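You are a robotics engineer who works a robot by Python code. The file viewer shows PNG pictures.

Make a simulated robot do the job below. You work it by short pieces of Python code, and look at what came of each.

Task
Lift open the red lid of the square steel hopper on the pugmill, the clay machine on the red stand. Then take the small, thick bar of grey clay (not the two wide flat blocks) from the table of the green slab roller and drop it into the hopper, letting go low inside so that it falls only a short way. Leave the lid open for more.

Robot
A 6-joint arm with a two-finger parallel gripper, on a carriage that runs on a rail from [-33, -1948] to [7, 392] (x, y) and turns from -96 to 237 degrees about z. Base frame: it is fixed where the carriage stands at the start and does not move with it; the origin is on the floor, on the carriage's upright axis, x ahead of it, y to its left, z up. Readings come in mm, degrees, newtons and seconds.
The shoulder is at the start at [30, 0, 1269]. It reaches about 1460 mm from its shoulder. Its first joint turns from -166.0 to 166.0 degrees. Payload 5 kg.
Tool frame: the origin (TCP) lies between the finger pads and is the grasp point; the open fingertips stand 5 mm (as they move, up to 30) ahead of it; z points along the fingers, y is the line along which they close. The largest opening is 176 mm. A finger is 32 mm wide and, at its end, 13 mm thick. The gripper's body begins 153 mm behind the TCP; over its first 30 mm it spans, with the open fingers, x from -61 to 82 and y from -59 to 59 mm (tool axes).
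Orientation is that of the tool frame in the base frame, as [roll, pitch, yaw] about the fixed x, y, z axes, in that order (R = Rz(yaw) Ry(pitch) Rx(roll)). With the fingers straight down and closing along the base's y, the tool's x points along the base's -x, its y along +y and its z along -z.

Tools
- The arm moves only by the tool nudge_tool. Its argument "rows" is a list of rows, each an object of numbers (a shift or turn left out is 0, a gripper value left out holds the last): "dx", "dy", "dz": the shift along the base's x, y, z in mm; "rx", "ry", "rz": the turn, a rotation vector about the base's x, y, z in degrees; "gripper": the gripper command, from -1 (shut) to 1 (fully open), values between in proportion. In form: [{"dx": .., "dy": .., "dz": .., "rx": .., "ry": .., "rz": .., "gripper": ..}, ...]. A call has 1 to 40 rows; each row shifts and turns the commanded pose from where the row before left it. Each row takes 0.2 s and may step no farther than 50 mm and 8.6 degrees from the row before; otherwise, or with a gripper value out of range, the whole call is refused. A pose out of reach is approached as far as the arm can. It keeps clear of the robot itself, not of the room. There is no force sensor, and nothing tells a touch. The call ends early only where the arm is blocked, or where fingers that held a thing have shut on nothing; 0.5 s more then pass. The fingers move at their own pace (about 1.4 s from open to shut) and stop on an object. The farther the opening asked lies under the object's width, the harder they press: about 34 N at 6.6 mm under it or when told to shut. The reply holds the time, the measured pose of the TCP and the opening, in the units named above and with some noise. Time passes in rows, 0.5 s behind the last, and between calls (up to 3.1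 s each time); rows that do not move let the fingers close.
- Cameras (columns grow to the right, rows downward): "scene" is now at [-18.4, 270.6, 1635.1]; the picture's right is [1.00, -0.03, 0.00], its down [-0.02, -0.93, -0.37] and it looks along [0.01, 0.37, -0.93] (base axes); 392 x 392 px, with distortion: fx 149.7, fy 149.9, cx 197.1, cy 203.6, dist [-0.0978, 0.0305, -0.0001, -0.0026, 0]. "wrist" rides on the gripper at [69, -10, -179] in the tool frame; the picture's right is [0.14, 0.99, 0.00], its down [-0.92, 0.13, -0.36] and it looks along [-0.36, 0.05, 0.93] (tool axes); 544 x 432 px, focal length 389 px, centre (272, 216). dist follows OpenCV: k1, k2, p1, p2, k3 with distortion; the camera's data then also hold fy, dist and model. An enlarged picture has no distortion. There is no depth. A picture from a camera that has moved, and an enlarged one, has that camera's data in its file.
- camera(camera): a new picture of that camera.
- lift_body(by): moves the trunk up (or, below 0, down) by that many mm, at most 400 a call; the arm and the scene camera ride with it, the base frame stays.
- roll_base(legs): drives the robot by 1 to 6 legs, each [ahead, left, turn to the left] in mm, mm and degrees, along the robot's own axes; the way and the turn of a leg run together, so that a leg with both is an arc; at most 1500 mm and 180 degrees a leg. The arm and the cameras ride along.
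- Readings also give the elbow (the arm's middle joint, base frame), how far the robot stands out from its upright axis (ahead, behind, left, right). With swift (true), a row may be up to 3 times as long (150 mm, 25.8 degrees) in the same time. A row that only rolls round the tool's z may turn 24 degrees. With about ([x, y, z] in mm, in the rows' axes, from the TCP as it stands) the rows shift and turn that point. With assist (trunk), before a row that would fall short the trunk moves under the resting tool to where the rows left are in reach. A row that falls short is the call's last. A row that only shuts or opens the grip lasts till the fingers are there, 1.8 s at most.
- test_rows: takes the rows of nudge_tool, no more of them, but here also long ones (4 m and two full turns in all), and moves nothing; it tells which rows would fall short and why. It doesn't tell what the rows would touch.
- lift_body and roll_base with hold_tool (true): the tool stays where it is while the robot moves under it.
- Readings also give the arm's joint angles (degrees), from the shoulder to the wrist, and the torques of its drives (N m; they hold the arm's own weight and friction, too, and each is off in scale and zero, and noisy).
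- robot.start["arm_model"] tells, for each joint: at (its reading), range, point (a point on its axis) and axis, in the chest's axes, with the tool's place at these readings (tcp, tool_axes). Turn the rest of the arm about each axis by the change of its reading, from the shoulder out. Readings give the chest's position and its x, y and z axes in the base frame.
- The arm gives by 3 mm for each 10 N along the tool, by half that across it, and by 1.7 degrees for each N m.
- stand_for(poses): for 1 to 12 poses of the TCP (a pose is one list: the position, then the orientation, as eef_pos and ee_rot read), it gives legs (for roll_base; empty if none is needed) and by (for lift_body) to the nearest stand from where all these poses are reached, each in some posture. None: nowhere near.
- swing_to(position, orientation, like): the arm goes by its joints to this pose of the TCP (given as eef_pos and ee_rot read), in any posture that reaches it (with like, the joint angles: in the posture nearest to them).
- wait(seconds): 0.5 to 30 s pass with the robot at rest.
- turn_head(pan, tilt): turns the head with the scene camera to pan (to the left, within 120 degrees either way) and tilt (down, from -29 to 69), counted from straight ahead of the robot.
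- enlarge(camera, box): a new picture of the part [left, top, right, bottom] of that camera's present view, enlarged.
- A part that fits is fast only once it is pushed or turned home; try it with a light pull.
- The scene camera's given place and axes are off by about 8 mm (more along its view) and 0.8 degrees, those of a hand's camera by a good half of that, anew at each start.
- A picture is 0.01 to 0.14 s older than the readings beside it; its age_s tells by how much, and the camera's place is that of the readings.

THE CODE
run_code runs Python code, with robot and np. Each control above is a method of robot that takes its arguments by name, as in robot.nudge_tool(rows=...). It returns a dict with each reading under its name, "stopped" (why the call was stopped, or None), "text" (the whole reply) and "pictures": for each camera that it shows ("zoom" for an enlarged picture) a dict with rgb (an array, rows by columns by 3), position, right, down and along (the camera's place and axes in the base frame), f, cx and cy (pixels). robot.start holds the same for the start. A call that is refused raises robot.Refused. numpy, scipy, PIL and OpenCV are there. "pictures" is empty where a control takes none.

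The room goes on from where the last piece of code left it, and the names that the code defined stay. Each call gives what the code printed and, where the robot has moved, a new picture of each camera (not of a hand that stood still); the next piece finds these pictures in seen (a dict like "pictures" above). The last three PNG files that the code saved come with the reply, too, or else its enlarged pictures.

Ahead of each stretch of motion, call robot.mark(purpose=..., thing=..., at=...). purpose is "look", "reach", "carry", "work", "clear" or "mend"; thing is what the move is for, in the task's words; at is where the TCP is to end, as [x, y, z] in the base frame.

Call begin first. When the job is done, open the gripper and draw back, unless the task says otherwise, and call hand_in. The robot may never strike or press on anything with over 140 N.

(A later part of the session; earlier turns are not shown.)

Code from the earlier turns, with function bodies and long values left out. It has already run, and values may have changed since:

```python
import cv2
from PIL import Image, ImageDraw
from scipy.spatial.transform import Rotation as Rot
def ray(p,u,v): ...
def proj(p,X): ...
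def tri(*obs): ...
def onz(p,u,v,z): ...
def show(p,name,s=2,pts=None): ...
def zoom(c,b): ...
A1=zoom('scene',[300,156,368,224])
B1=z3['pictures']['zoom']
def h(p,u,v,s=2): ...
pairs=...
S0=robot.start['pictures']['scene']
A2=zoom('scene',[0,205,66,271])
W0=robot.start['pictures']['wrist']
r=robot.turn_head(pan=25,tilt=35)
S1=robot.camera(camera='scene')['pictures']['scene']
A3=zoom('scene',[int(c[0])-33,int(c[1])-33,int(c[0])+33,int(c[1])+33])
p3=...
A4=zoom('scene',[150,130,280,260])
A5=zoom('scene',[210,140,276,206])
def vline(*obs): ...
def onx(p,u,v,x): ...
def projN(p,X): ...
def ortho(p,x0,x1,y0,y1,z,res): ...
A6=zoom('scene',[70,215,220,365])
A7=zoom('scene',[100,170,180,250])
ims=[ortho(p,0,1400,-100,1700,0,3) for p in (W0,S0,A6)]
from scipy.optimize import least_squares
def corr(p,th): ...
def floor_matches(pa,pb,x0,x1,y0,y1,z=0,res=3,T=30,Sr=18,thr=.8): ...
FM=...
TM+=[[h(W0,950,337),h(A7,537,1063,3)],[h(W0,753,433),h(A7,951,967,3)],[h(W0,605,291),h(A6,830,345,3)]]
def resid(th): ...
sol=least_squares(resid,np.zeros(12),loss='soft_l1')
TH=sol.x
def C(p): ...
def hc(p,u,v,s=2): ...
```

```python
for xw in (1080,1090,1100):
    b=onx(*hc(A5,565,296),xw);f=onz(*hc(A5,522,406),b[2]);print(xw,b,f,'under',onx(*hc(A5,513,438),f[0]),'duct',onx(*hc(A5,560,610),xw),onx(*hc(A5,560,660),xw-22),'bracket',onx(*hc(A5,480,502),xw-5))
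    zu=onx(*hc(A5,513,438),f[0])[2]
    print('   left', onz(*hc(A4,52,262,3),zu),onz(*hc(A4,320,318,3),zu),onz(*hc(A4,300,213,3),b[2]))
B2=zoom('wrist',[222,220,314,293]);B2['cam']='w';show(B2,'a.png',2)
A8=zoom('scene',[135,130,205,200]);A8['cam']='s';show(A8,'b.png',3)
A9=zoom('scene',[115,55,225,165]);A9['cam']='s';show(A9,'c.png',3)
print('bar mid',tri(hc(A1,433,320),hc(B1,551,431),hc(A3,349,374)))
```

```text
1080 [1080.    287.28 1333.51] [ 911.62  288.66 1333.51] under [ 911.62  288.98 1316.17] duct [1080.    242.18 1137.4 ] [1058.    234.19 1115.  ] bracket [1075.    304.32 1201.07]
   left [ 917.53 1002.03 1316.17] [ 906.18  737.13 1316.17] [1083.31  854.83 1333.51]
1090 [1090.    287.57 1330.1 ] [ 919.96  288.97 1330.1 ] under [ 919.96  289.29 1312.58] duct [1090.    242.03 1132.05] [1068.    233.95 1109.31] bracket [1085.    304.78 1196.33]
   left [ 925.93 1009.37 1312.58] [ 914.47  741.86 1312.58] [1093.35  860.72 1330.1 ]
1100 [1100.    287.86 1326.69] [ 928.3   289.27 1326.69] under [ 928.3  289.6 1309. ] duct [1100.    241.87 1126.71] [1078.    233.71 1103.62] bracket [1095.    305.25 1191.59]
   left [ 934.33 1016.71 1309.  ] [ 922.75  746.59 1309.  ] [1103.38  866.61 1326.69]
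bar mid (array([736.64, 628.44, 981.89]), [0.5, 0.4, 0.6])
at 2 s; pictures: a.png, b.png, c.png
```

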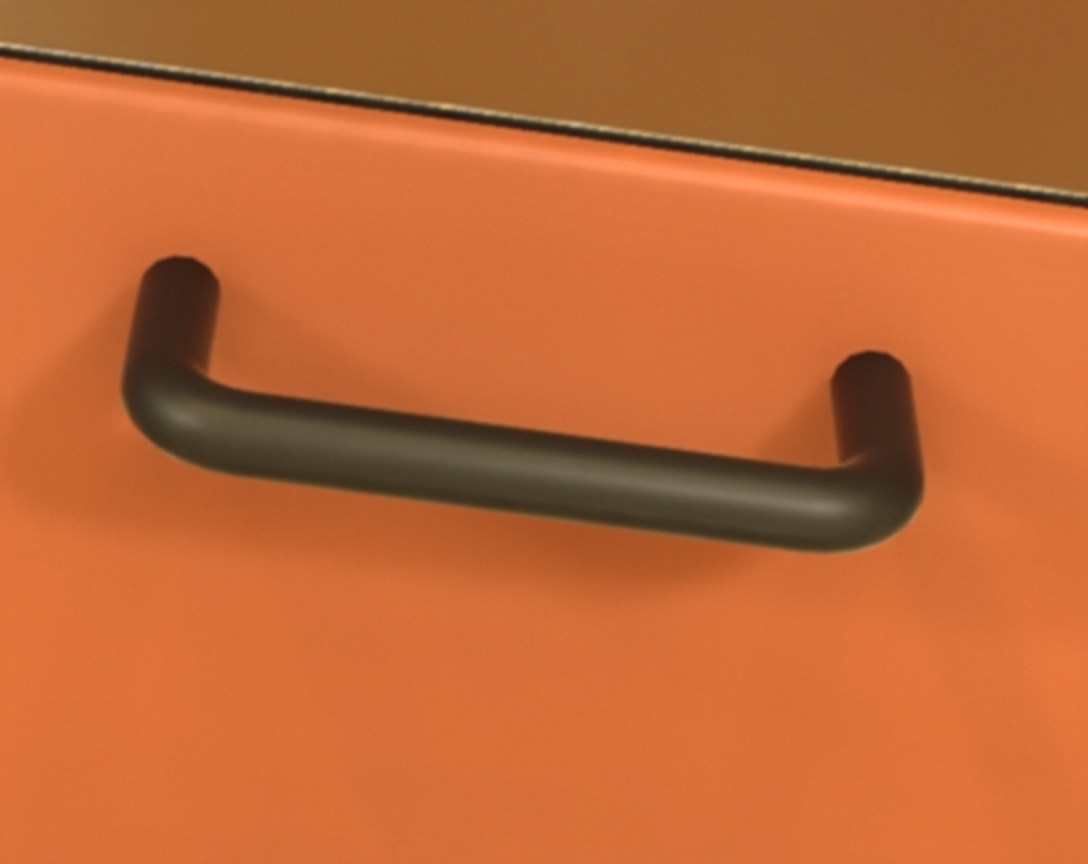

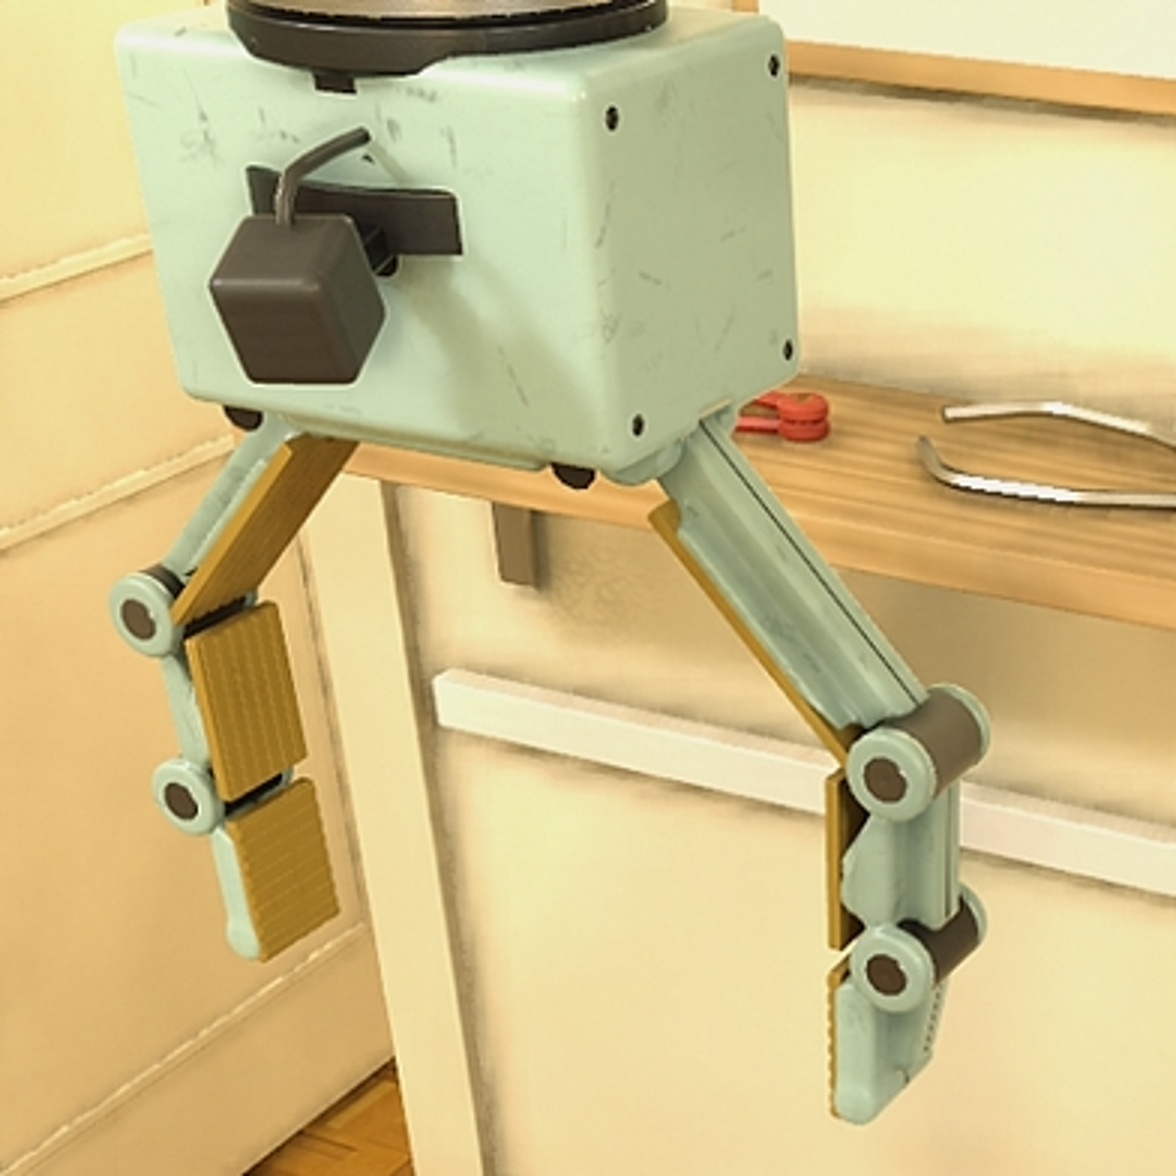

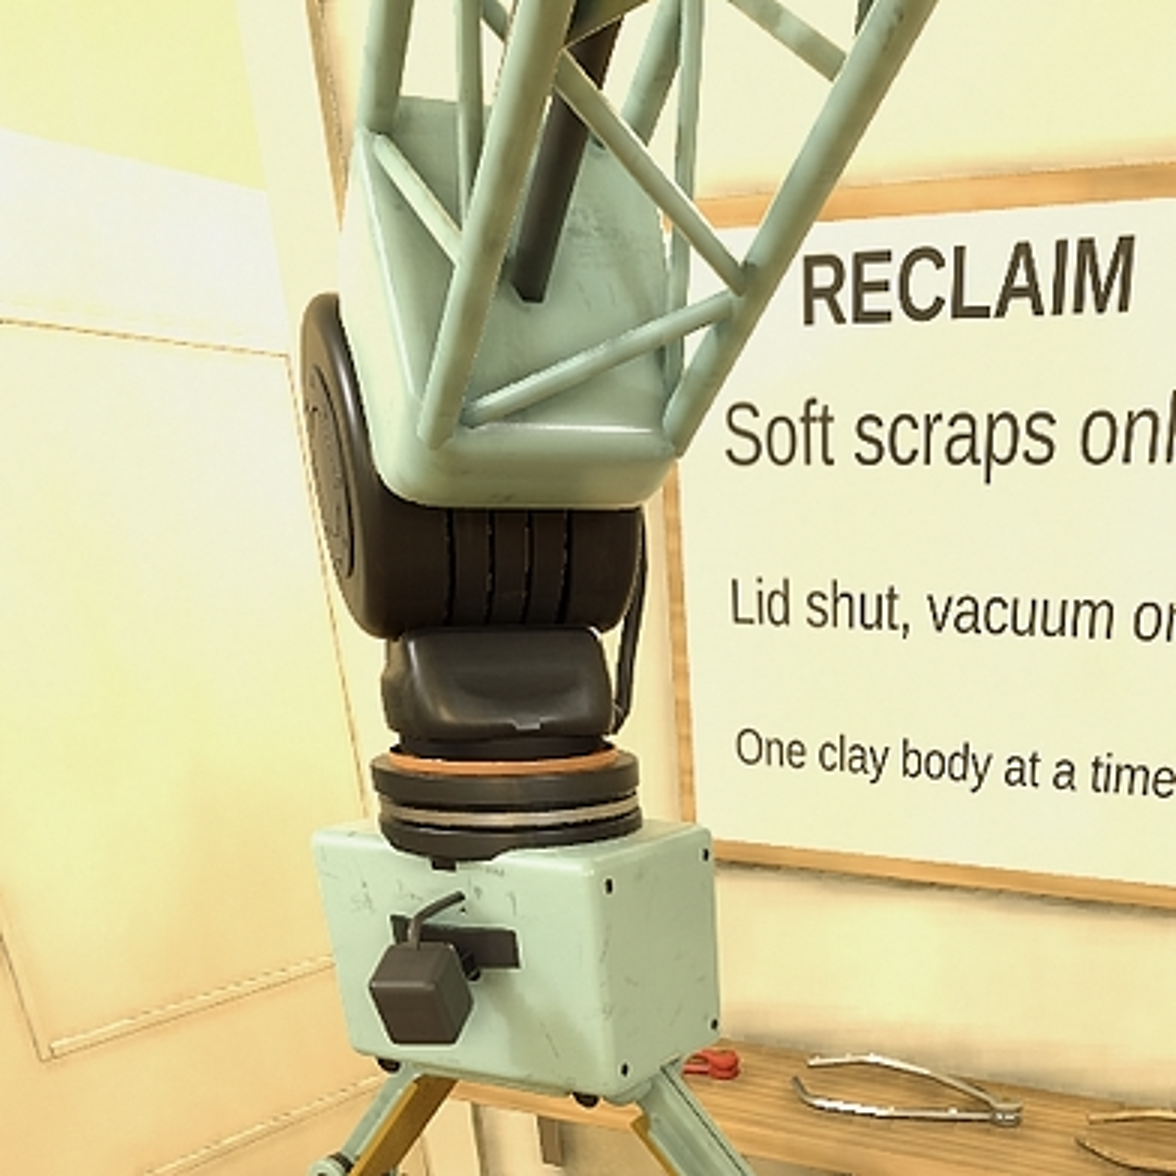

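```python
T0=np.array([518.3,606.2,1352.]);R0=Rot.from_euler('xyz',[-180,0,-180],degrees=True).as_matrix()
def tl(X): return R0.T@(X-T0)
for n,(u,v,xt) in {'tip-':(832,1112,16),'tip+':(262,961,16),'tip+far':(339,915,-16),'tipout-':(872,1115,16),'pad1top':(830,975,16),'pad2bot':(829,945,16),'pad2top':(827,778,16),'kn1':(886,975,18),'kn1out':(921,985,18),'kn1top':(886,937,18),'kn1far':(986,925,-18),'kn2':(884,778,18),'kn2out':(922,786,18),'kn2far':(991,725,-18),'mid out far':(958,850,-14),'mid out':(905,870,14),'kn1+':(180,800,18),'kn2+':(138,620,18),'prox pad top':(648,520,16),
 'body fb':(620,470,40),'body ft':(582,95,40),'body fb+':(185,395,40),'body ft+':(115,35,40),'body bb':(800,378,-40),'body bt':(783,25,-40)}.items():
    print(n,tl(onx(*hc(A8,u,v,3),518.3-xt)))
def ony(p,u,v,y):
    o,d=ray(p,u,v);return o+d*(y-o[1])/d[1]
for n,(u,v) in {'body fb':(620,470),'body ft':(582,95),'body bb':(800,378),'body bt':(783,25)}.items(): print(n,'on y',tl(ony(*hc(A8,u,v,3),606.2-59)))
def dist_axis(p,u,v):
    o,d=ray(*hc(p,u,v,3));n=np.cross(d,[0,0,1.]);n/=np.linalg.norm(n);t=((T0-o)[:2]@d[:2])/(d[:2]@d[:2]);return (o-T0)@n,(o+d*t)[2]-T0[2]
for uv in [(372,780),(640,780),(300,340),(645,560),(365,630),(690,450),(745,300),(355,140)]: print(uv,dist_axis(A9,*uv))
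A10=zoom('scene',[215,230,300,315]);A10['cam']='s';show(A10,'a.png',2)
A11=zoom('scene',[245,140,335,230]);A11['cam']='s';show(A11,'b.png',2)
print(onz(*hc(S1,700,870,3),0),onz(*hc(S1,825,920,3),0))
```

```text
tip- [ 16.   -87.17   0.79]
tip+ [16.   91.72  2.8 ]
tip+far [-16.    91.25   3.93]
tipout- [ 16.   -98.55  -1.59]
pad1top [ 16.   -88.47 -38.48]
pad2bot [ 16.   -88.58 -46.64]
pad2top [ 16.   -90.13 -89.87]
kn1 [  18.   -104.88  -43.66]
kn1out [  18.   -114.13  -43.34]
kn1top [  18.   -105.2   -53.84]
kn1far [ -18.   -113.13  -41.37]
kn2 [  18.   -105.97  -94.04]
kn2out [  18.   -115.49  -94.13]
kn2far [ -18.   -114.65  -94.09]
mid out far [ -14.   -107.73  -62.27]
mid out [  14.   -108.48  -70.04]
kn1+ [ 18.   107.1  -42.93]
kn2+ [ 18.   108.14 -92.4 ]
prox pad top [  16.    -47.69 -142.39]
body fb [  40.   -58.4 -162.1]
body ft [  40.    -57.64 -233.1 ]
body fb+ [  40.     56.17 -161.55]
body ft+ [  40.     56.17 -234.21]
body bb [ -40.    -54.63 -159.32]
body bt [ -40.    -54.6  -233.34]
body fb on y [  40.86  -59.   -162.44]
body ft on y [  41.92  -59.   -233.54]
body bb on y [ -32.69  -59.   -161.82]
body bt on y [ -32.64  -59.   -234.75]
(372, 780) (np.float64(-45.79250912728198), np.float64(251.9284687687839))
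(640, 780) (np.float64(43.58986065329768), np.float64(250.19148045474662))
(300, 340) (np.float64(-45.135761341330976), np.float64(365.1076674366261))
(645, 560) (np.float64(50.272221249301545), np.float64(313.11811976281706))
(365, 630) (np.float64(-40.19707088150752), np.float64(294.2570020651358))
(690, 450) (np.float64(66.35690012935937), np.float64(341.3999170422426))
(745, 300) (np.float64(84.71356046927085), np.float64(376.793656913263))
(355, 140) (np.float64(-21.73269791702494), np.float64(408.29591127028834))
[900.38 200.43  -0.  ] [ 909.47 -240.15    0.  ]
at 2 s; pictures: a.png, b.png
```

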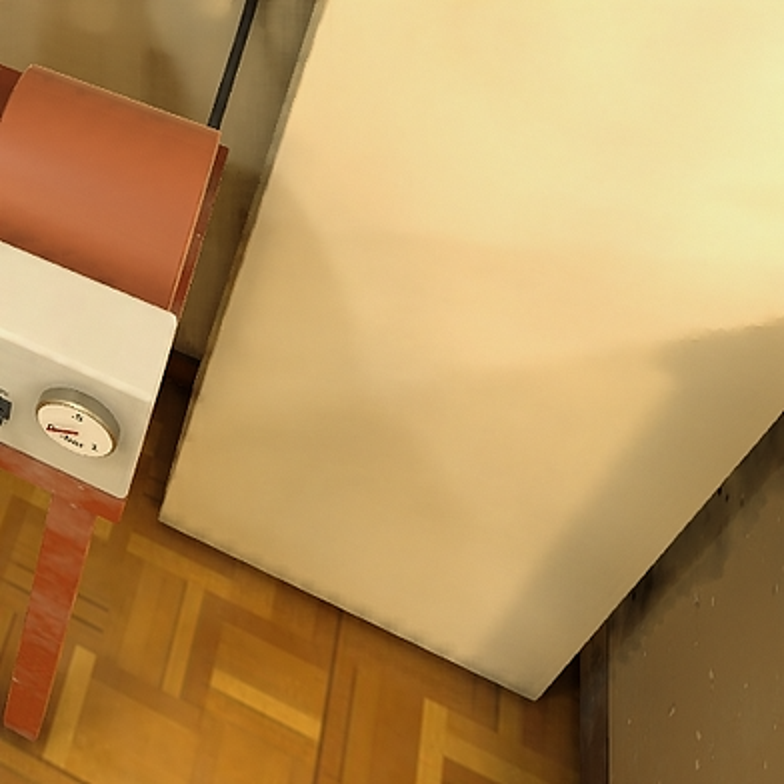

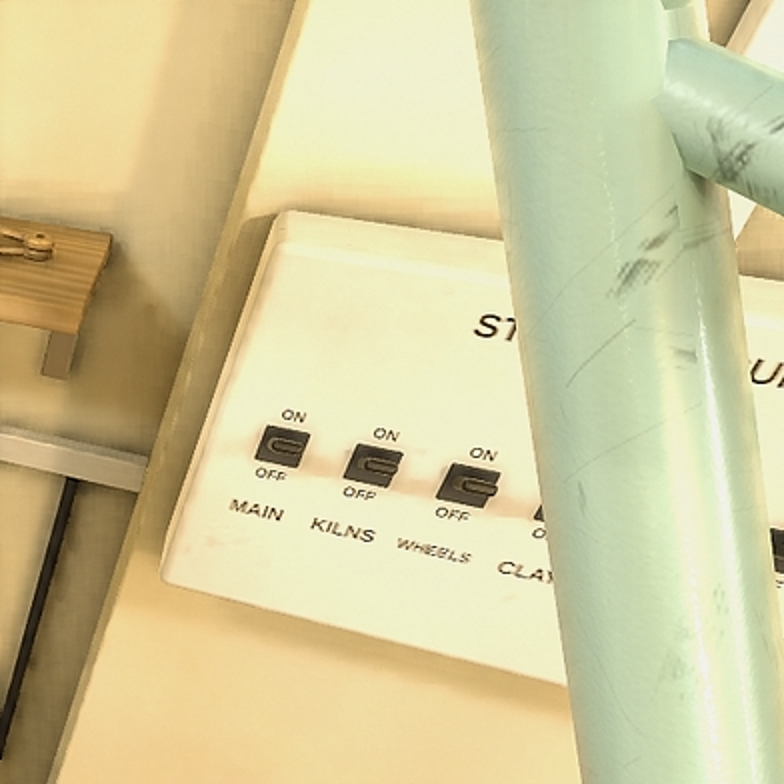

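```python
print('baseboard',onz(*hc(A10,180,388),0),'pillar',onz(*hc(A10,160,520),0),'box',onx(*hc(A11,163,580),850),onx(*hc(A11,277,212),900))
YAW=-0.95
Rr=Rot.from_euler('z',YAW,degrees=True).as_matrix()  # room axes in base
HG=np.array([904.,626.5,936.])   # hinge guess (base)
def toL(P): return (P-HG)@Rr
def toB(P): return HG+P@Rr.T
def Ry(a): return Rot.from_euler('y',a,degrees=True).as_matrix()
def sdbox(P,lo,hi):
    lo=np.array(lo,float);hi=np.array(hi,float);q=np.abs(P-(lo+hi)/2)-(hi-lo)/2
    return np.linalg.norm(np.maximum(q,0),axis=-1)+np.minimum(q.max(-1),0)
def tipz(w): return -158+np.sqrt(90.**2-(w/2+16.5-44)**2)+97
def hand_pts(w):
    P=[];t=tipz(w)
    prof=[(0,s) for s in np.arange(0,95,6)]+[(6,0)]+[(13+5*s/38,s) for s in np.arange(0,39,6)]+[(20,s) for s in np.arange(56,90,6)]
    kn=[(16.5+10*np.cos(a),c+10*np.sin(a)) for c in (47,97) for a in np.radians([-90,-45,0,45,90])]
    for sg in (1,-1):
        for y,s in prof:
            for x in (-16,-8,0,8,16): P.append([x,sg*(w/2+y),t-s])
        for y,s in kn:
            for x in (-18,-9,0,9,18): P.append([x,sg*(w/2+y),t-s])
        a=np.array([w/2+16.5,t-97]);b=np.array([44,-158.])
        for f in np.linspace(0,1,10):
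            q=a+(b-a)*f
            for x in (-16,0,16): P.append([x,sg*(q[0]+11),q[1]+3])
    for z in np.linspace(-153,-235,6):
        for x in np.linspace(-61,45,7):
            for y in (-59,59): P.append([x,y,z])
        for y in np.linspace(-59,59,7):
            for x in (-61,45): P.append([x,y,z])
    for x in (60,95):
        for y in (-30,-10,10):
            for z in (-168,-190,-215): P.append([x,y,z])
    for z in (-245,-270,-295):
        for a in np.radians(np.arange(0,360,30)): P.append([48*np.cos(a),48*np.sin(a),z])
    return np.array(P)
ENV={'shelf':([16,-345,1310-936],[200,470,1350-936]),'wall':([190,-900,-936],[400,520,1500]),'duct':([168,-420,170],[200,500,205]),
'pillar':([0,-880,-936],[200,-418,1500]),'panel':([-70,-880,190],[10,-440,540]),'hopper':([-197,-98,-200],[0,98,-5]),'motor':([-300,-380,-400],[20,-100,-100]),'brk':([100,-325,255],[200,-295,380])}
BAR=np.array([-168,0,46.])
def env_cl(PL): return {k:sdbox(PL,*v).min() for k,v in ENV.items()}
def lid_cl(PL,th): return sdbox(PL@Ry(th),[-198,-99,-4],[0,99,5]).min()
def toolR(psi,phi,flip=1):
    # backward axis leans psi toward +y, and phi toward the robot
    b=np.array([0,np.sin(np.radians(psi)),np.cos(np.radians(psi))]);z=-b;y=np.array([flip*1.,0,0]);x=np.cross(y,z)
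    return Ry(-phi)@np.stack([x,y,z],1)
HP=hand_pts(11);HPo=hand_pts(24)
def forearm(Wb,sh):
    d=Wb[:2]-sh[:2];r=np.linalg.norm(d);u=d/r;r-=30;hh=Wb[2]-sh[2];L=np.hypot(r,hh);a,b=651.2,472.6
    if L>a+b-15: return None
    an=np.arctan2(hh,r)+np.arccos((a*a+L*L-b*b)/(2*a*L))
    E=np.r_[sh[:2]+u*(30+a*np.cos(an)),sh[2]+a*np.sin(an)]
    return E
def evalp(th,psi,phi,flip,g,d,sh,P=HP):
    R=toolR(psi,phi,flip);T=Ry(th)@(BAR+[0,g,0])-R[:,2]*d;PL=T+P@R.T
    e=env_cl(PL);W=T-333*R[:,2];E=forearm(toB(W),sh)
    if E is None: return -99,-99,'reach',0
    E=toL(E);F=W+np.linspace(0,1,12)[:,None]*(E-W);rad=np.r_[62,np.full(11,80)]
    for k,v in ENV.items(): e['arm-'+k]=(sdbox(F,*v)-rad).min()
    k=min(e,key=e.get);bend=np.degrees(np.arccos((W-E)@R[:,2]/np.linalg.norm(W-E)))
    return lid_cl(PL,th),e[k],k,bend
sh=np.array([6,350,1269.])
for th in (90,100,110):
  for psi in (0,45,55,65,75,-45,-55,-65,-75):
    best=None
    for flip in (1,-1):
      for g in (0,20,35):
       for d in (0,12):
        for phi in range(-30,60,5):
            l,e,k,b=evalp(th,psi,phi,flip,g*np.sign(psi),d,sh)
            sc=min(l*2.5,e)-(100 if b>110 else 0)
            if best is None or sc>best[0]: best=(round(sc),flip,g,d,phi,round(l),round(e),k,round(b))
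    print(th,psi,best)
```

```text
baseboard [1082.76  220.05    0.  ] pillar [901.82 202.82   0.  ] box [ 850.    185.4  1166.25] [ 900.    189.95 1426.17]
90 0 (1, 1, 0, 0, 25, 0, 2, 'shelf', 26)
90 45 (-8, -1, 35, 12, 25, -3, 4, 'shelf', 78)
90 55 (-5, 1, 35, 12, 25, -2, -2, 'arm-shelf', 90)
90 65 (-2, -1, 35, 12, 25, -1, 4, 'arm-shelf', 101)
90 75 (0, -1, 35, 12, 45, 0, 59, 'arm-shelf', 108)
90 -45 (-8, -1, 35, 12, 25, -3, 3, 'shelf', 46)
90 -55 (-5, 1, 35, 12, 25, -2, -2, 'arm-shelf', 57)
90 -65 (-7, 1, 0, 0, 35, -3, 14, 'arm-shelf', 65)
90 -75 (-6, 1, 20, 0, 15, -2, -6, 'arm-shelf', 78)
100 0 (-6, 1, 0, 0, 35, -2, 19, 'shelf', 15)
100 45 (-10, 1, 0, 0, 35, -4, 17, 'shelf', 71)
100 55 (-10, -1, 35, 12, 55, -4, 66, 'duct', 84)
100 65 (-7, 1, 0, 0, 25, -3, -3, 'arm-shelf', 98)
100 75 (2, 1, 35, 12, 55, 1, 59, 'duct', 108)
100 -45 (-10, 1, 0, 0, 35, -4, 18, 'arm-shelf', 43)
100 -55 (-10, -1, 35, 12, 55, -4, 49, 'arm-panel', 60)
100 -65 (-9, -1, 35, 12, 55, -3, 14, 'arm-panel', 69)
100 -75 (-9, -1, 20, 0, 35, -4, -2, 'arm-pillar', 77)
110 0 (-7, -1, 35, 0, 40, -3, 25, 'shelf', 13)
110 45 (-10, -1, 35, 12, 55, -4, 46, 'duct', 72)
110 55 (-10, -1, 35, 12, 45, -4, 29, 'arm-shelf', 85)
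110 65 (-7, 1, 0, 0, 15, -3, -7, 'arm-shelf', 104)
110 75 (-1, -1, 35, 0, 55, 0, 18, 'duct', 108)
110 -45 (-10, -1, 35, 12, 55, -4, 46, 'duct', 50)
110 -55 (-10, -1, 35, 12, 45, -4, 18, 'arm-shelf', 57)
110 -65 (-9, -1, 35, 12, 45, -3, -3, 'arm-pillar', 67)
110 -75 (-7, -1, 20, 0, 55, -3, -2, 'arm-pillar', 78)
at 2 s; pictures: none, as the robot has not moved
```

```python
def RM(e): return Rot.from_euler('xyz',e,degrees=True).as_matrix()
def EU(R): return Rot.from_matrix(R).as_euler('xyz',degrees=True)
def hook(th,phi,s=20,gap=0):
    R=toolR(0,phi,1);b=Ry(th)@BAR
    T=b-R[:,1]*(88+15+5.5+gap)-R[:,2]*(4-s)
    return toB(T),Rr@R
def rows_from(cur,poses,grip=None):
    out=[];p,R=cur
    for i,(q,Q) in enumerate(poses):
        d=q-p;w=np.degrees(Rot.from_matrix(Q@R.T).as_rotvec())
        row=dict(zip(['dx','dy','dz','rx','ry','rz'],[round(float(v),3) for v in np.r_[d,w]]))
        if grip is not None:
            g=grip[i] if hasattr(grip,'__len__') else grip
            if g is not None: row['gripper']=float(g)
        out.append(row);p,R=q,Q
    return out
def ease(n,k=3):
    v=np.minimum(1,np.minimum(np.arange(1,n+1),np.arange(n,0,-1))/k);return np.cumsum(v)/v.sum()
def path(a,b,n,via=None,k=3):
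    w=Rot.from_matrix(b[1]@a[1].T).as_rotvec();out=[]
    for t in ease(n,k):
        p=a[0]+(b[0]-a[0])*t if via is None else (1-t)**2*a[0]+2*t*(1-t)*np.array(via)+t*t*b[0]
        out.append((p,Rot.from_rotvec(w*t).as_matrix()@a[1]))
    return out
HP176=hand_pts(176)
def chk(pose,th,P=HP176):
    PL=toL(pose[0]+P@pose[1].T);e=env_cl(PL);k=min(e,key=e.get);return round(lid_cl(PL,th),1),k,round(e[k],1)
BAR=toL(np.array([736.,628.6,982.]));print(BAR)
CUR=(T0.copy(),R0.copy())
pre=hook(0,68,s=-45,gap=5);print(pre[0],EU(pre[1]))
P1=path(CUR,pre,17,via=[540,620,1000])
print([chk(p,0) for p in P1])
P2=path(pre,hook(0,68,gap=5),4,k=2);print([chk(p,0) for p in P2])
def phi_of(th): return np.interp(th,[0,45,90,100],[68,45,19,12])
arc=[hook(t,phi_of(t)) for t in range(0,101,10)]
print([chk(p,t) for p,t in zip(arc,range(0,101,10))])
print(robot.test_rows(rows=rows_from(CUR,P1+P2+arc))['text'])
```

```text
[-168.01   -0.69   46.  ]
[648.06 630.06 895.12] [112.     0.    89.05]
[(np.float64(424.8), 'shelf', np.float64(370.0)), (np.float64(395.6), 'shelf', np.float64(361.9)), (np.float64(354.1), 'shelf', np.float64(353.9)), (np.float64(315.6), 'hopper', np.float64(324.4)), (np.float64(280.2), 'hopper', np.float64(288.6)), (np.float64(248.5), 'hopper', np.float64(256.2)), (np.float64(220.7), 'hopper', np.float64(227.5)), (np.float64(197.2), 'hopper', np.float64(202.9)), (np.float64(176.7), 'motor', np.float64(169.7)), (np.float64(152.5), 'motor', np.float64(136.9)), (np.float64(130.0), 'motor', np.float64(107.7)), (np.float64(109.0), 'motor', np.float64(84.0)), (np.float64(89.5), 'motor', np.float64(68.8)), (np.float64(71.4), 'motor', np.float64(66.0)), (np.float64(54.5), 'hopper', np.float64(63.6)), (np.float64(44.0), 'hopper', np.float64(53.2)), (np.float64(39.0), 'hopper', np.float64(48.3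))]
[(np.float64(31.1), 'hopper', np.float64(41.0)), (np.float64(21.4), 'hopper', np.float64(31.4)), (np.float64(13.3), 'hopper', np.float64(23.3)), (np.float64(9.3), 'hopper', np.float64(19.3))]
[(np.float64(13.9), 'hopper', np.float64(23.9)), (np.float64(15.0), 'hopper', np.float64(30.8)), (np.float64(16.4), 'hopper', np.float64(31.6)), (np.float64(17.9), 'hopper', np.float64(27.5)), (np.float64(19.6), 'hopper', np.float64(18.8)), (np.float64(19.4), 'hopper', np.float64(16.2)), (np.float64(17.1), 'hopper', np.float64(32.1)), (np.float64(14.4), 'hopper', np.float64(53.5)), (np.float64(11.5), 'hopper', np.float64(71.0)), (np.float64(8.9), 'hopper', np.float64(84.4)), (np.float64(6.4), 'shelf', np.float64(37.6))]
would fall short: row 8, 9, 10, 11, 12, 13, 14, 15, 16, 17 (row 8: joint 6 at its end (1 is at the shoulder); short by 24.0 mm and 6.0 degrees; another posture of the arm reaches the last pose; with assist the robot looks for a place from which the rows are in reach)
at 2 s; pictures: scene, wrist
```

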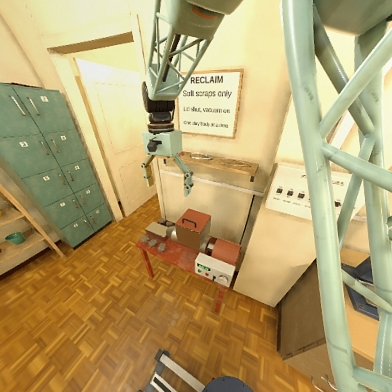

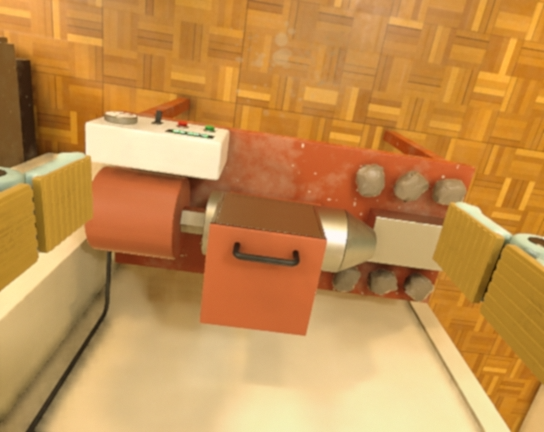

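```python
AM=robot.start['arm_model']
def fk(q):
    R=np.eye(3);t=np.zeros(3)
    for i in range(7):
        ax=np.array(AM['axis'][i]);
        if not ax.any(): continue
        Ri=Rot.from_rotvec(ax/np.linalg.norm(ax)*np.radians(q[i]-AM['at'][i])).as_matrix();p=np.array(AM['point'][i])
        t=t+R@(p-Ri@p);R=R@Ri
    return t+R@np.array(AM['tcp']),R@np.array(AM['tool_axes']).T
def ik(pose,q0,st):
    Ca=np.array(st['chest axes']).T;p=Ca.T@(pose[0]-np.array(st['chest position']));Q=Ca.T@pose[1]
    def f(x):
        a,B=fk(np.insert(x,2,0));return np.r_[a-p,300*Rot.from_matrix(B@Q.T).as_rotvec()]
    s=least_squares(f,np.delete(q0,2));return np.insert(s.x,2,0)
def jpath(poses,st):
    q=np.array(st['joint angles']);o=[]
    for p in poses: q=ik(p,q,st);o.append(q)
    return np.round(np.array(o))
def hook(th,phi,s=20,gap=0):
    R=toolR(0,phi,-1);b=Ry(th)@BAR
    T=b+R[:,1]*(88+15+5.5+gap)-R[:,2]*(4-s)
    return toB(T),Rr@R
def chk(pose,th,P=HP176):
    PL=toL(pose[0]+P@pose[1].T);e=env_cl(PL);k=min(e,key=e.get);return int(lid_cl(PL,th)),k,int(e[k])
pre=hook(0,68,s=-45,gap=5);print(pre[0],EU(pre[1]))
P1=path(CUR,pre,17,via=[560,620,1000])
print([chk(p,0) for p in P1])
P2=path(pre,hook(0,68,gap=5),4,k=2)
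arc=[hook(t,phi_of(t)) for t in range(0,101,10)]
print(jpath(P1+P2+arc,r))
print(robot.test_rows(rows=rows_from(CUR,P1+P2+arc))['text'])
```

```text
[648.06 630.06 895.12] [-112.      0.    -90.95]
[(425, 'shelf', 367), (395, 'shelf', 358), (352, 'shelf', 348), (312, 'hopper', 321), (276, 'hopper', 284), (243, 'hopper', 251), (214, 'hopper', 221), (189, 'hopper', 195), (169, 'hopper', 174), (147, 'hopper', 157), (125, 'hopper', 135), (105, 'hopper', 114), (86, 'hopper', 95), (68, 'hopper', 78), (53, 'hopper', 62), (43, 'hopper', 52), (38, 'hopper', 48)]
[[ -52.   27.    0.   88.   -2.   65.   51.]
 [ -53.   28.    0.   89.   -6.   63.   50.]
 [ -55.   31.    0.   92.  -12.   59.   51.]
 [ -57.   33.    0.   94.  -18.   56.   52.]
 [ -58.   36.    0.   96.  -25.   53.   53.]
 [ -60.   38.    0.   97.  -33.   50.   56.]
 [ -61.   41.    0.   99.  -41.   49.   59.]
 [ -62.   44.    0.  100.  -50.   48.   63.]
 [ -63.   47.    0.  102.  -58.   47.   67.]
 [ -64.   50.    0.  103.  -67.   48.   72.]
 [ -65.   53.    0.  104.  -76.   49.   75.]
 [ -65.   55.    0.  105.  -84.   52.   79.]
 [ -65.   58.    0.  106.  -92.   54.   81.]
 [ -65.   61.    0.  106.  -99.   58.   83.]
 [ -65.   64.    0.  107. -106.   62.   84.]
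 [ -64.   66.    0.  107. -111.   64.   84.]
 [ -64.   67.    0.  107. -113.   66.   84.]
 [ -63.   67.    0.  107. -113.   65.   84.]
 [ -62.   68.    0.  105. -115.   65.   83.]
 [ -60.   69.    0.  103. -116.   65.   83.]
 [ -60.   69.    0.  103. -116.   64.   82.]
 [ -60.   69.    0.  103. -116.   64.   82.]
 [ -59.   64.    0.  104. -114.   58.   78.]
 [ -57.   60.    0.  105. -112.   51.   73.]
 [ -56.   56.    0.  104. -107.   44.   66.]
 [ -54.   53.    0.  102. -100.   38.   56.]
 [ -51.   51.    0.   98.  -88.   32.   41.]
 [ -49.   50.    0.   94.  -70.   29.   21.]
 [ -46.   50.    0.   88.  -50.   29.   -1.]
 [ -44.   51.    0.   81.  -33.   33.  -20.]
 [ -41.   54.    0.   74.  -20.   40.  -34.]
 [ -39.   57.    0.   63.  -10.   50.  -44.]]
every row is in reach
at 2 s; pictures: scene, wrist
```

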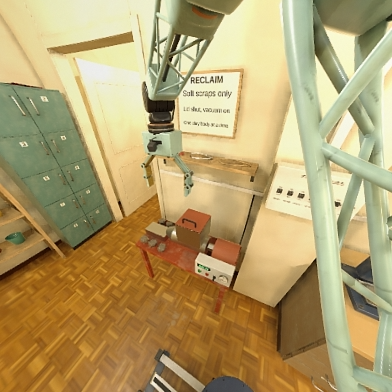

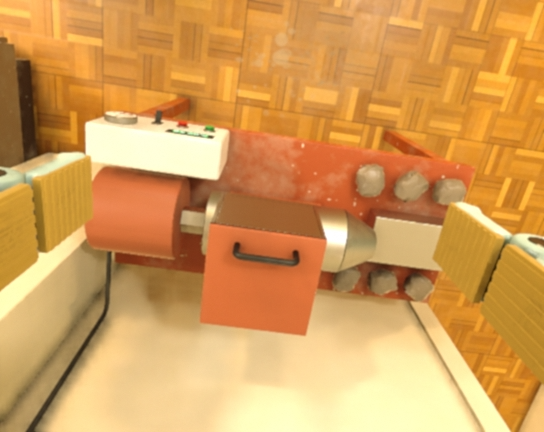

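```python
def go(poses,grip=None,**kw):
    global CUR,r
    r=robot.nudge_tool(rows=rows_from(CUR,poses,grip),**kw)
    m=(np.array(r['eef_pos']),RM(r['ee_rot']))
    print('stopped',r['stopped'],'| pos',r['eef_pos'],'rot',r['ee_rot'],'w',r['gripper_width'],'| err',m[0]-poses[-1][0],np.degrees(Rot.from_matrix(m[1]@poses[-1][1].T).as_rotvec()))
    print('q',r['joint angles'],'tq',r['joint torques'])
    CUR=poses[-1] if r['stopped'] is None else m
    return r
def zoom(c,b):
    p=robot.enlarge(camera=c,box=[int(v) for v in b])['pictures']['zoom'];p['cam']=c[0];return p
def cam(c):
    p=robot.camera(camera=c)['pictures'][c];p['cam']=c[0];return p
def zat(c,X,hw):
    p=cam(c);u,v=proj(C(p),X);H,W=p['rgb'].shape[:2];hh=hw*H/W
    u=np.clip(u,hw,W-hw);v=np.clip(v,hh,H-hh);return zoom(c,[u-hw,v-hh,u+hw,v+hh])
def lidpts(th):
    P=[[-198,-98.5,4],[-198,98.5,4],[0,98.5,4],[0,-98.5,4],BAR,BAR+[0,35,0],BAR-[0,35,0],BAR+[0,50,-41],BAR+[0,-50,-41]]
    return toB(np.array(P,float)@Ry(th).T)
def tips(r):
    T=np.array(r['eef_pos']);R=RM(r['ee_rot']);w=r['gripper_width']
    return [T+R@np.array([x,y*w/2,tipz(w)]) for x in (-16,16) for y in (-1,1)]
robot.mark(purpose='reach',thing='handle of the red lid of the hopper',at=[round(float(v),1) for v in hook(0,68,gap=5)[0]])
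go(P1)
W1=cam('wrist');A12=zat('scene',[730,628,950],33)
show(C(W1),'a.png',2,list(lidpts(0))+tips(r));show(C(A12),'b.png',2,list(lidpts(0))+tips(r))
```

```text
stopped None | pos [648.1, 630.3, 896.8] rot [-112.0, 0.2, -90.9] w 176.0 | err [0.04 0.24 1.68] [ 0.2  -0.    0.05]
q [-64.1, 66.7, 0.0, 107.6, -113.0, 65.6, 84.5] tq [0.78, -72.64, 0.2, -7.66, -0.97, 2.14, 0.15]
at 6 s; pictures: scene, wrist, a.png, b.png
```

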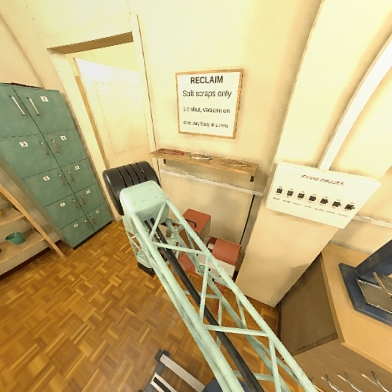

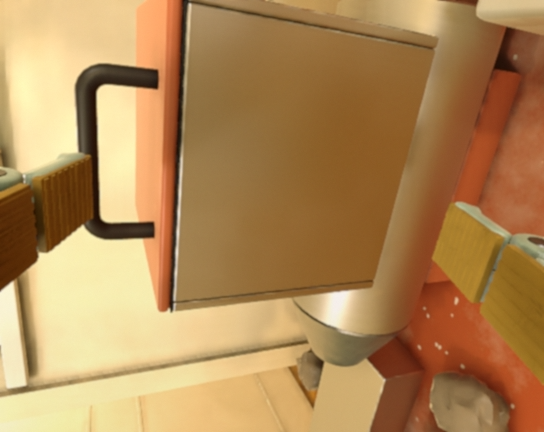

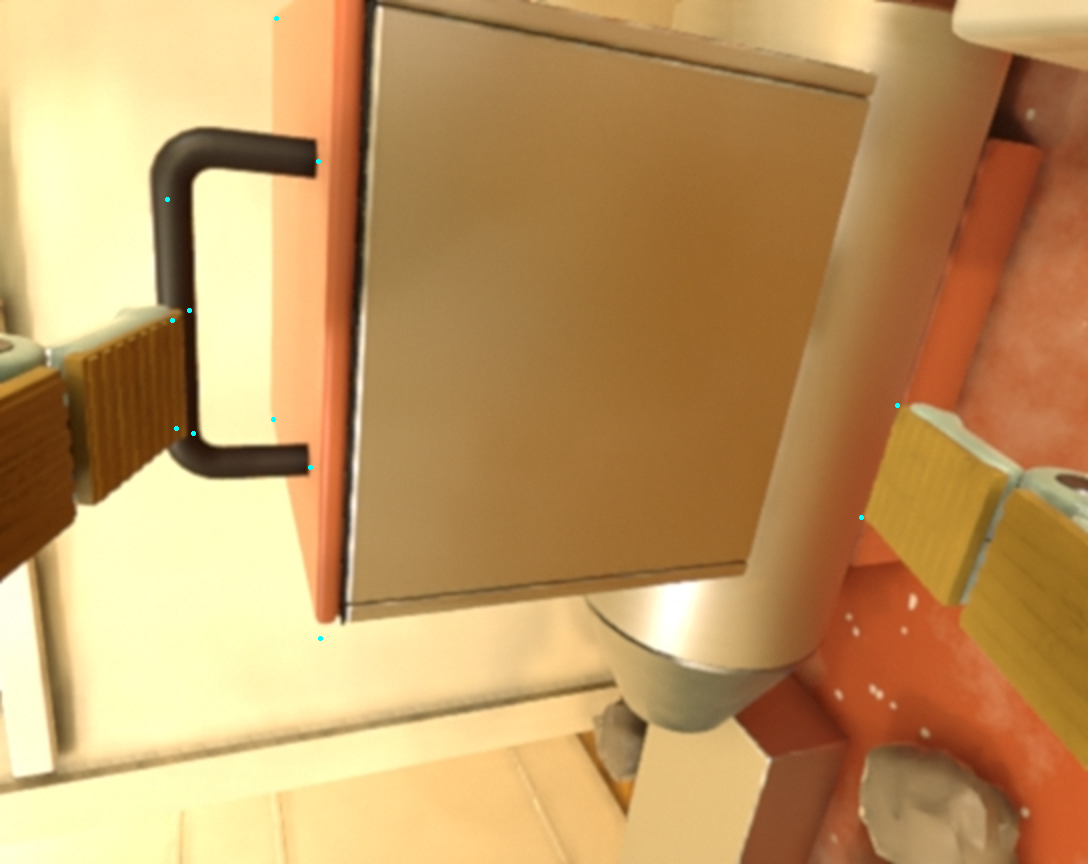

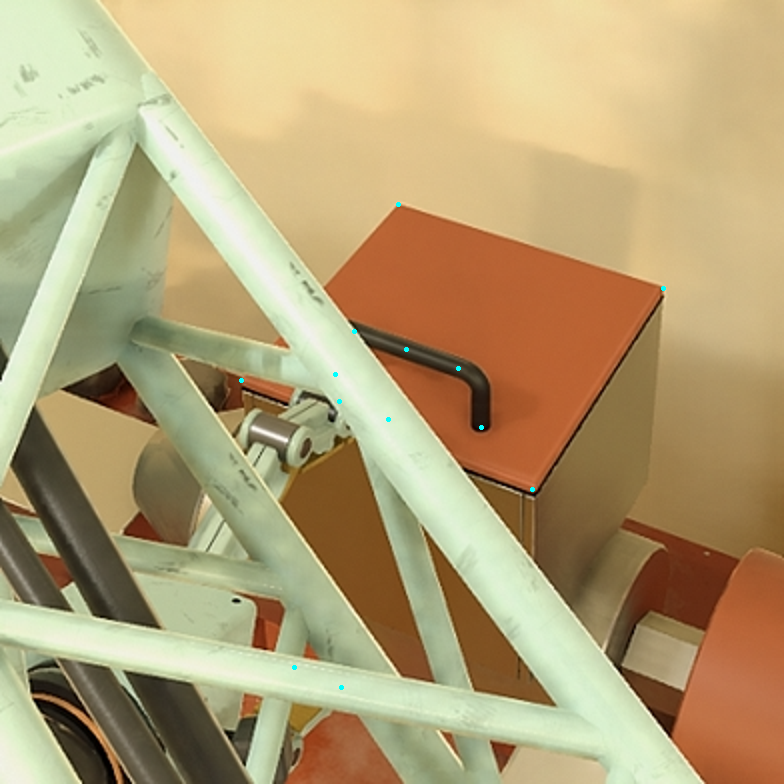

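```python
BAR=np.array([-167.5,-0.7,44.5])
def L3(p): return [round(float(v),1) for v in p]
def gap_of(th): return np.interp(th,[0,2],[6,0])
ths=[1,3,6,10,15,20,25,30,35,40,45,49,52,54]
P2=path(CUR,hook(0,68,s=22,gap=6),4,k=2)
arc=[hook(t,phi_of(t),s=22,gap=gap_of(t)) for t in ths]
print([chk(p,t) for p,t in zip(arc,ths)],chk(P2[-1],0))
robot.mark(purpose='work',thing='red lid of the hopper',at=L3(arc[-1][0]))
go(P2+arc)
W2=cam('wrist');A13=zat('scene',[830,628,1020],36)
show(C(W2),'a.png',2,list(lidpts(54))+tips(r));show(C(A13),'b.png',2,list(lidpts(54))+tips(r))
```

```text
[(8, 'hopper', 21), (12, 'hopper', 24), (12, 'hopper', 26), (12, 'hopper', 28), (13, 'hopper', 29), (14, 'hopper', 29), (15, 'hopper', 28), (16, 'hopper', 26), (17, 'hopper', 22), (18, 'hopper', 17), (18, 'hopper', 12), (18, 'hopper', 12), (17, 'hopper', 16), (17, 'hopper', 18)] (6, 'hopper', 16)
stopped None | pos [765.7, 630.3, 1018.8] rot [-139.0, -0.3, -91.0] w 171.2 | err [-4.02  2.27  4.41] [-0.32 -1.19 -0.05]
q [-50.8, 50.9, 0.0, 97.1, -83.3, 31.4, 36.0] tq [8.05, -73.86, -1.03, -18.88, -2.31, 0.92, -0.23]
at 10 s; pictures: scene, wrist, a.png, b.png
```

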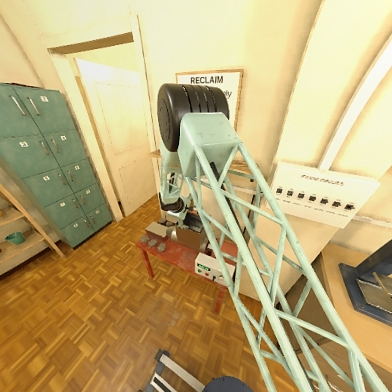

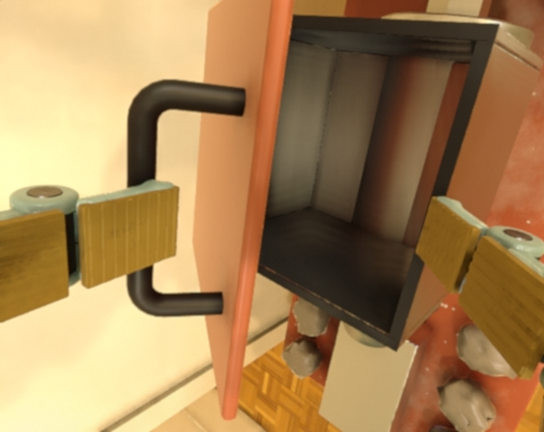

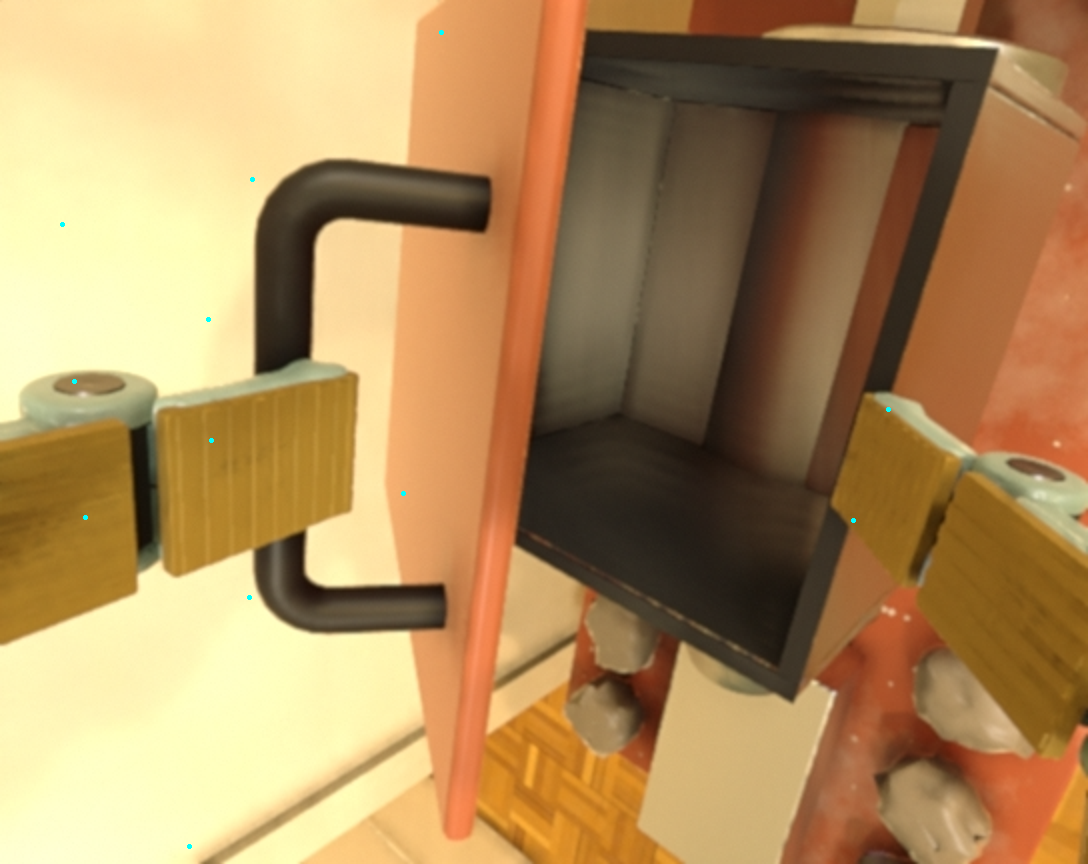

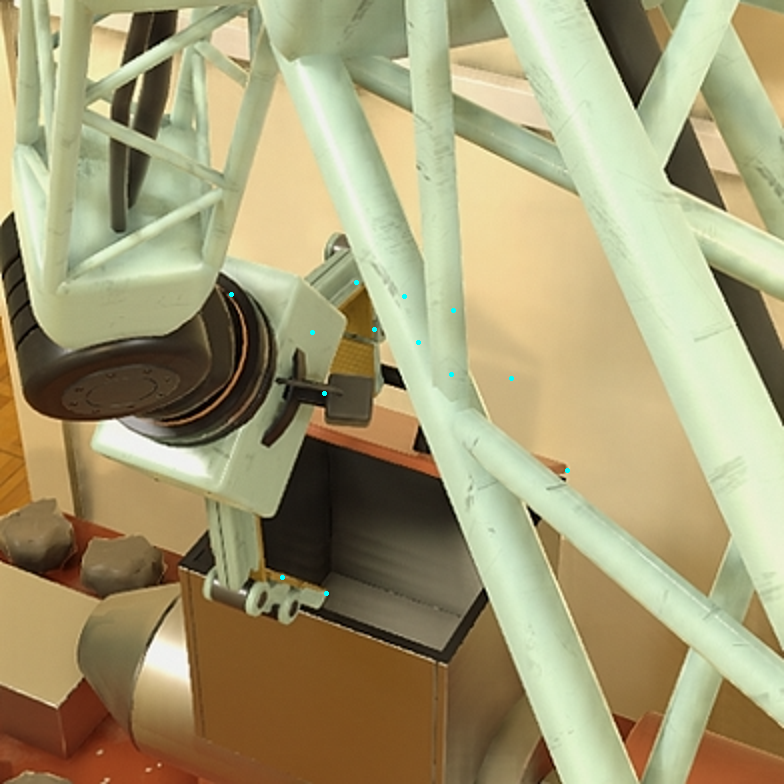

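```python
obs=[([-167.5,-50.7,5],(490,205)),([-167.5,49.3,5],(446,606)),([-196,97,4],(445,836)),([0,-98,4],(418,20)),([0,97,4],(385,483))]
def fitlid(W,obs,th0,free=True):
    def f(x):
        o=[]
        for P,uv in obs:
            X=toB(Ry(x[0])@np.array(P,float)+[x[1],x[2],x[3]]);o+=list((proj(C(W),X)+.5)*2-uv)
        return np.r_[o,x[1:]*(.2 if free else 5)]
    s=least_squares(f,[th0,0,0,0]);return s.x,s.fun
print(fitlid(W2,obs,40))
print(fitlid(W1,[([-167.5,-50.7,5],(316,159)),([-167.5,49.3,5],(309,459)),([-196,97,4],(317,621)),([0,-98,4],(274,18)),([0,97,4],(272,415))],0))
Tm=np.array(r['eef_pos']);Rm=RM(r['ee_rot']);r2=r
def intool(W,u,v,xt,st):
    Tm=np.array(st['eef_pos']);Rm=RM(st['ee_rot'])
    o,d=ray(*hc(W,u,v));o=Rm.T@(o-Tm);d=Rm.T@d;return o+d*(xt-o[0])/d[0]
for n,(u,v,x) in {'tip near':(357,373,16),'tip far':(352,511,-16),'pad1 top near':(172,408,16),'pad1 top far':(178,575,-16),'pad2 bot near':(128,421,16),'pad2 bot far':(137,591,-16),'B tip near':(864,396,16),'B tip far':(831,505,-16),'B top near':(950,458,16),'B top far':(905,585,-16)}.items(): print(n,intool(W2,u,v,x,r))
for n,(u,v,x) in {'tip near':(181,312,16),'tip far':(185,435,-16),'pad1 top near':(80,355,16),'pad1 top far':(92,503,-16),'B tip near':(900,408,16),'B tip far':(866,518,-16),'B top near':(998,474,16),'B top far':(948,603,-16)}.items(): print('free',n,intool(W0,u,v,x,robot.start))
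x,_=fitlid(W2,obs,40)
print('bar in tool',Rm.T@(toB(Ry(x[0])@BAR+x[1:])-Tm))
A14=zoom('scene',[160,192,204,236]);show(A14,'a.png',3)
```

```text
(array([33.9 ,  6.92, -1.96,  5.71]), array([-1.05, -3.14, -1.42, -0.96,  2.62,  0.66,  0.41,  3.76, -0.43,
        2.93,  1.38, -0.39,  1.14]))
(array([-0.17,  4.89, -0.37,  0.61]), array([ 0.22, -0.85, -0.93,  0.59,  0.77,  0.76,  0.48,  1.36, -0.7 ,
       -2.2 ,  0.98, -0.07,  0.12]))
tip near [ 16.   -43.83 -18.37]
tip far [-16.   -42.81 -20.93]
pad1 top near [ 16.   -68.89 -50.76]
pad1 top far [-16.   -67.62 -53.68]
pad2 bot near [ 16.   -72.58 -58.65]
pad2 bot far [-16.   -72.09 -60.02]
B tip near [16.   82.96 17.29]
B tip far [-16.    82.21  15.87]
B top near [ 16.    85.76 -24.08]
B top far [-16.   85.4 -24.6]
free tip near [ 16.   -91.66   6.63]
free tip far [-16.   -91.26   5.79]
free pad1 top near [ 16.   -94.07 -33.33]
free pad1 top far [-16.   -93.71 -33.95]
free B tip near [16.   88.74  5.7 ]
free B tip far [-16.    89.59   6.6 ]
free B top near [ 16.    92.01 -34.08]
free B top far [-16.    92.33 -33.4 ]
bar in tool [  4.42 -58.36 -19.81]
at 10 s; pictures: a.png
```

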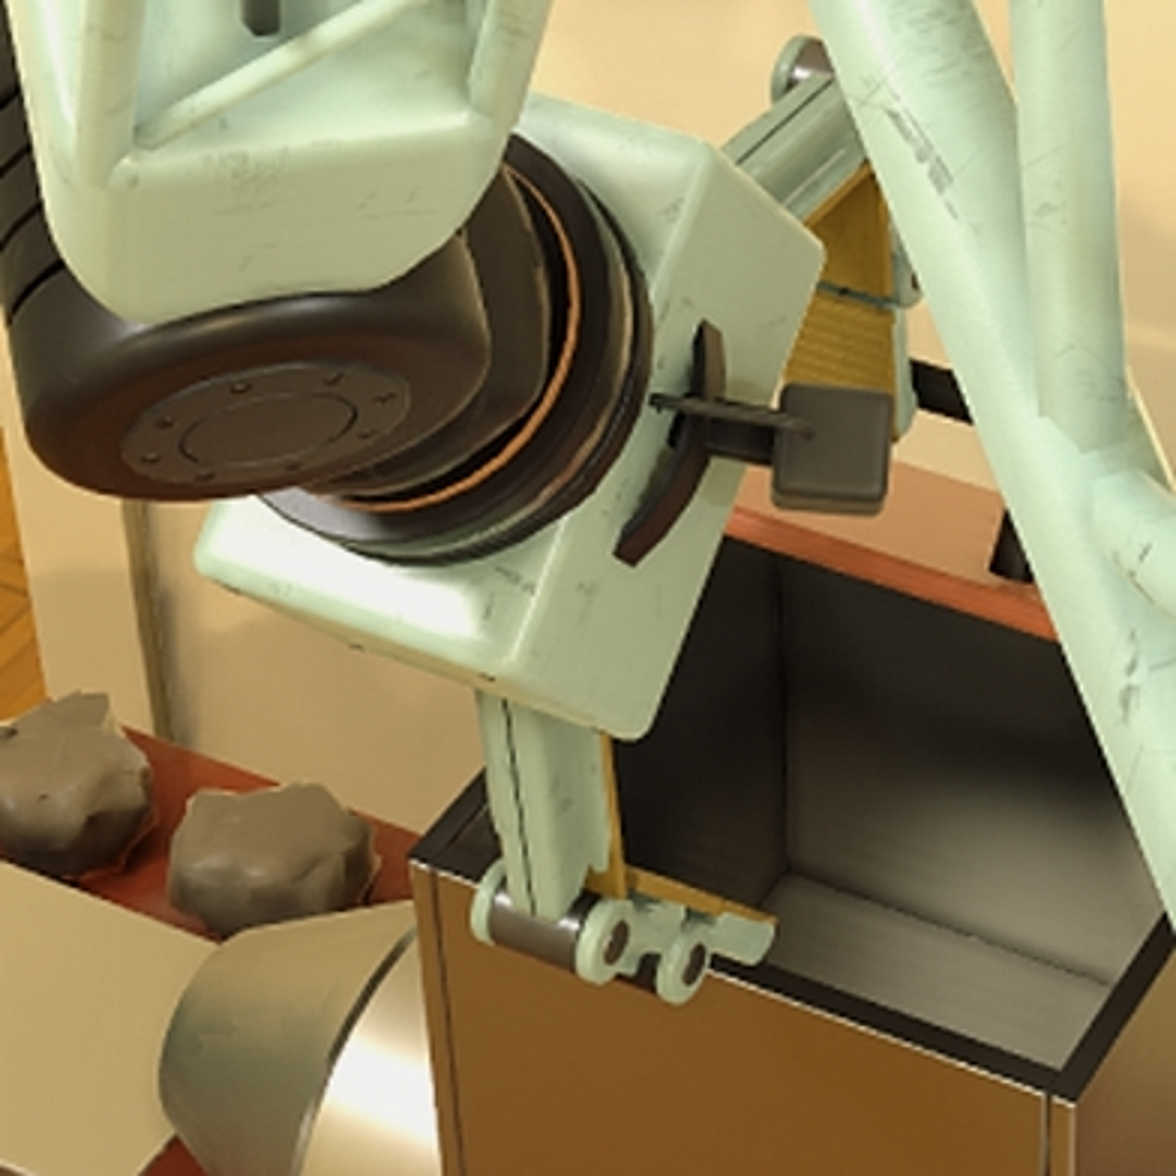

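```python
B3=zoom('wrist',[60,140,260,299]);show(B3,'a.png',2)
A15=zoom('scene',[174,206,218,250]);show(A15,'b.png',3)
show(W2,'c.png',3)
```

```text
at 10 s; pictures: a.png, b.png, c.png
```

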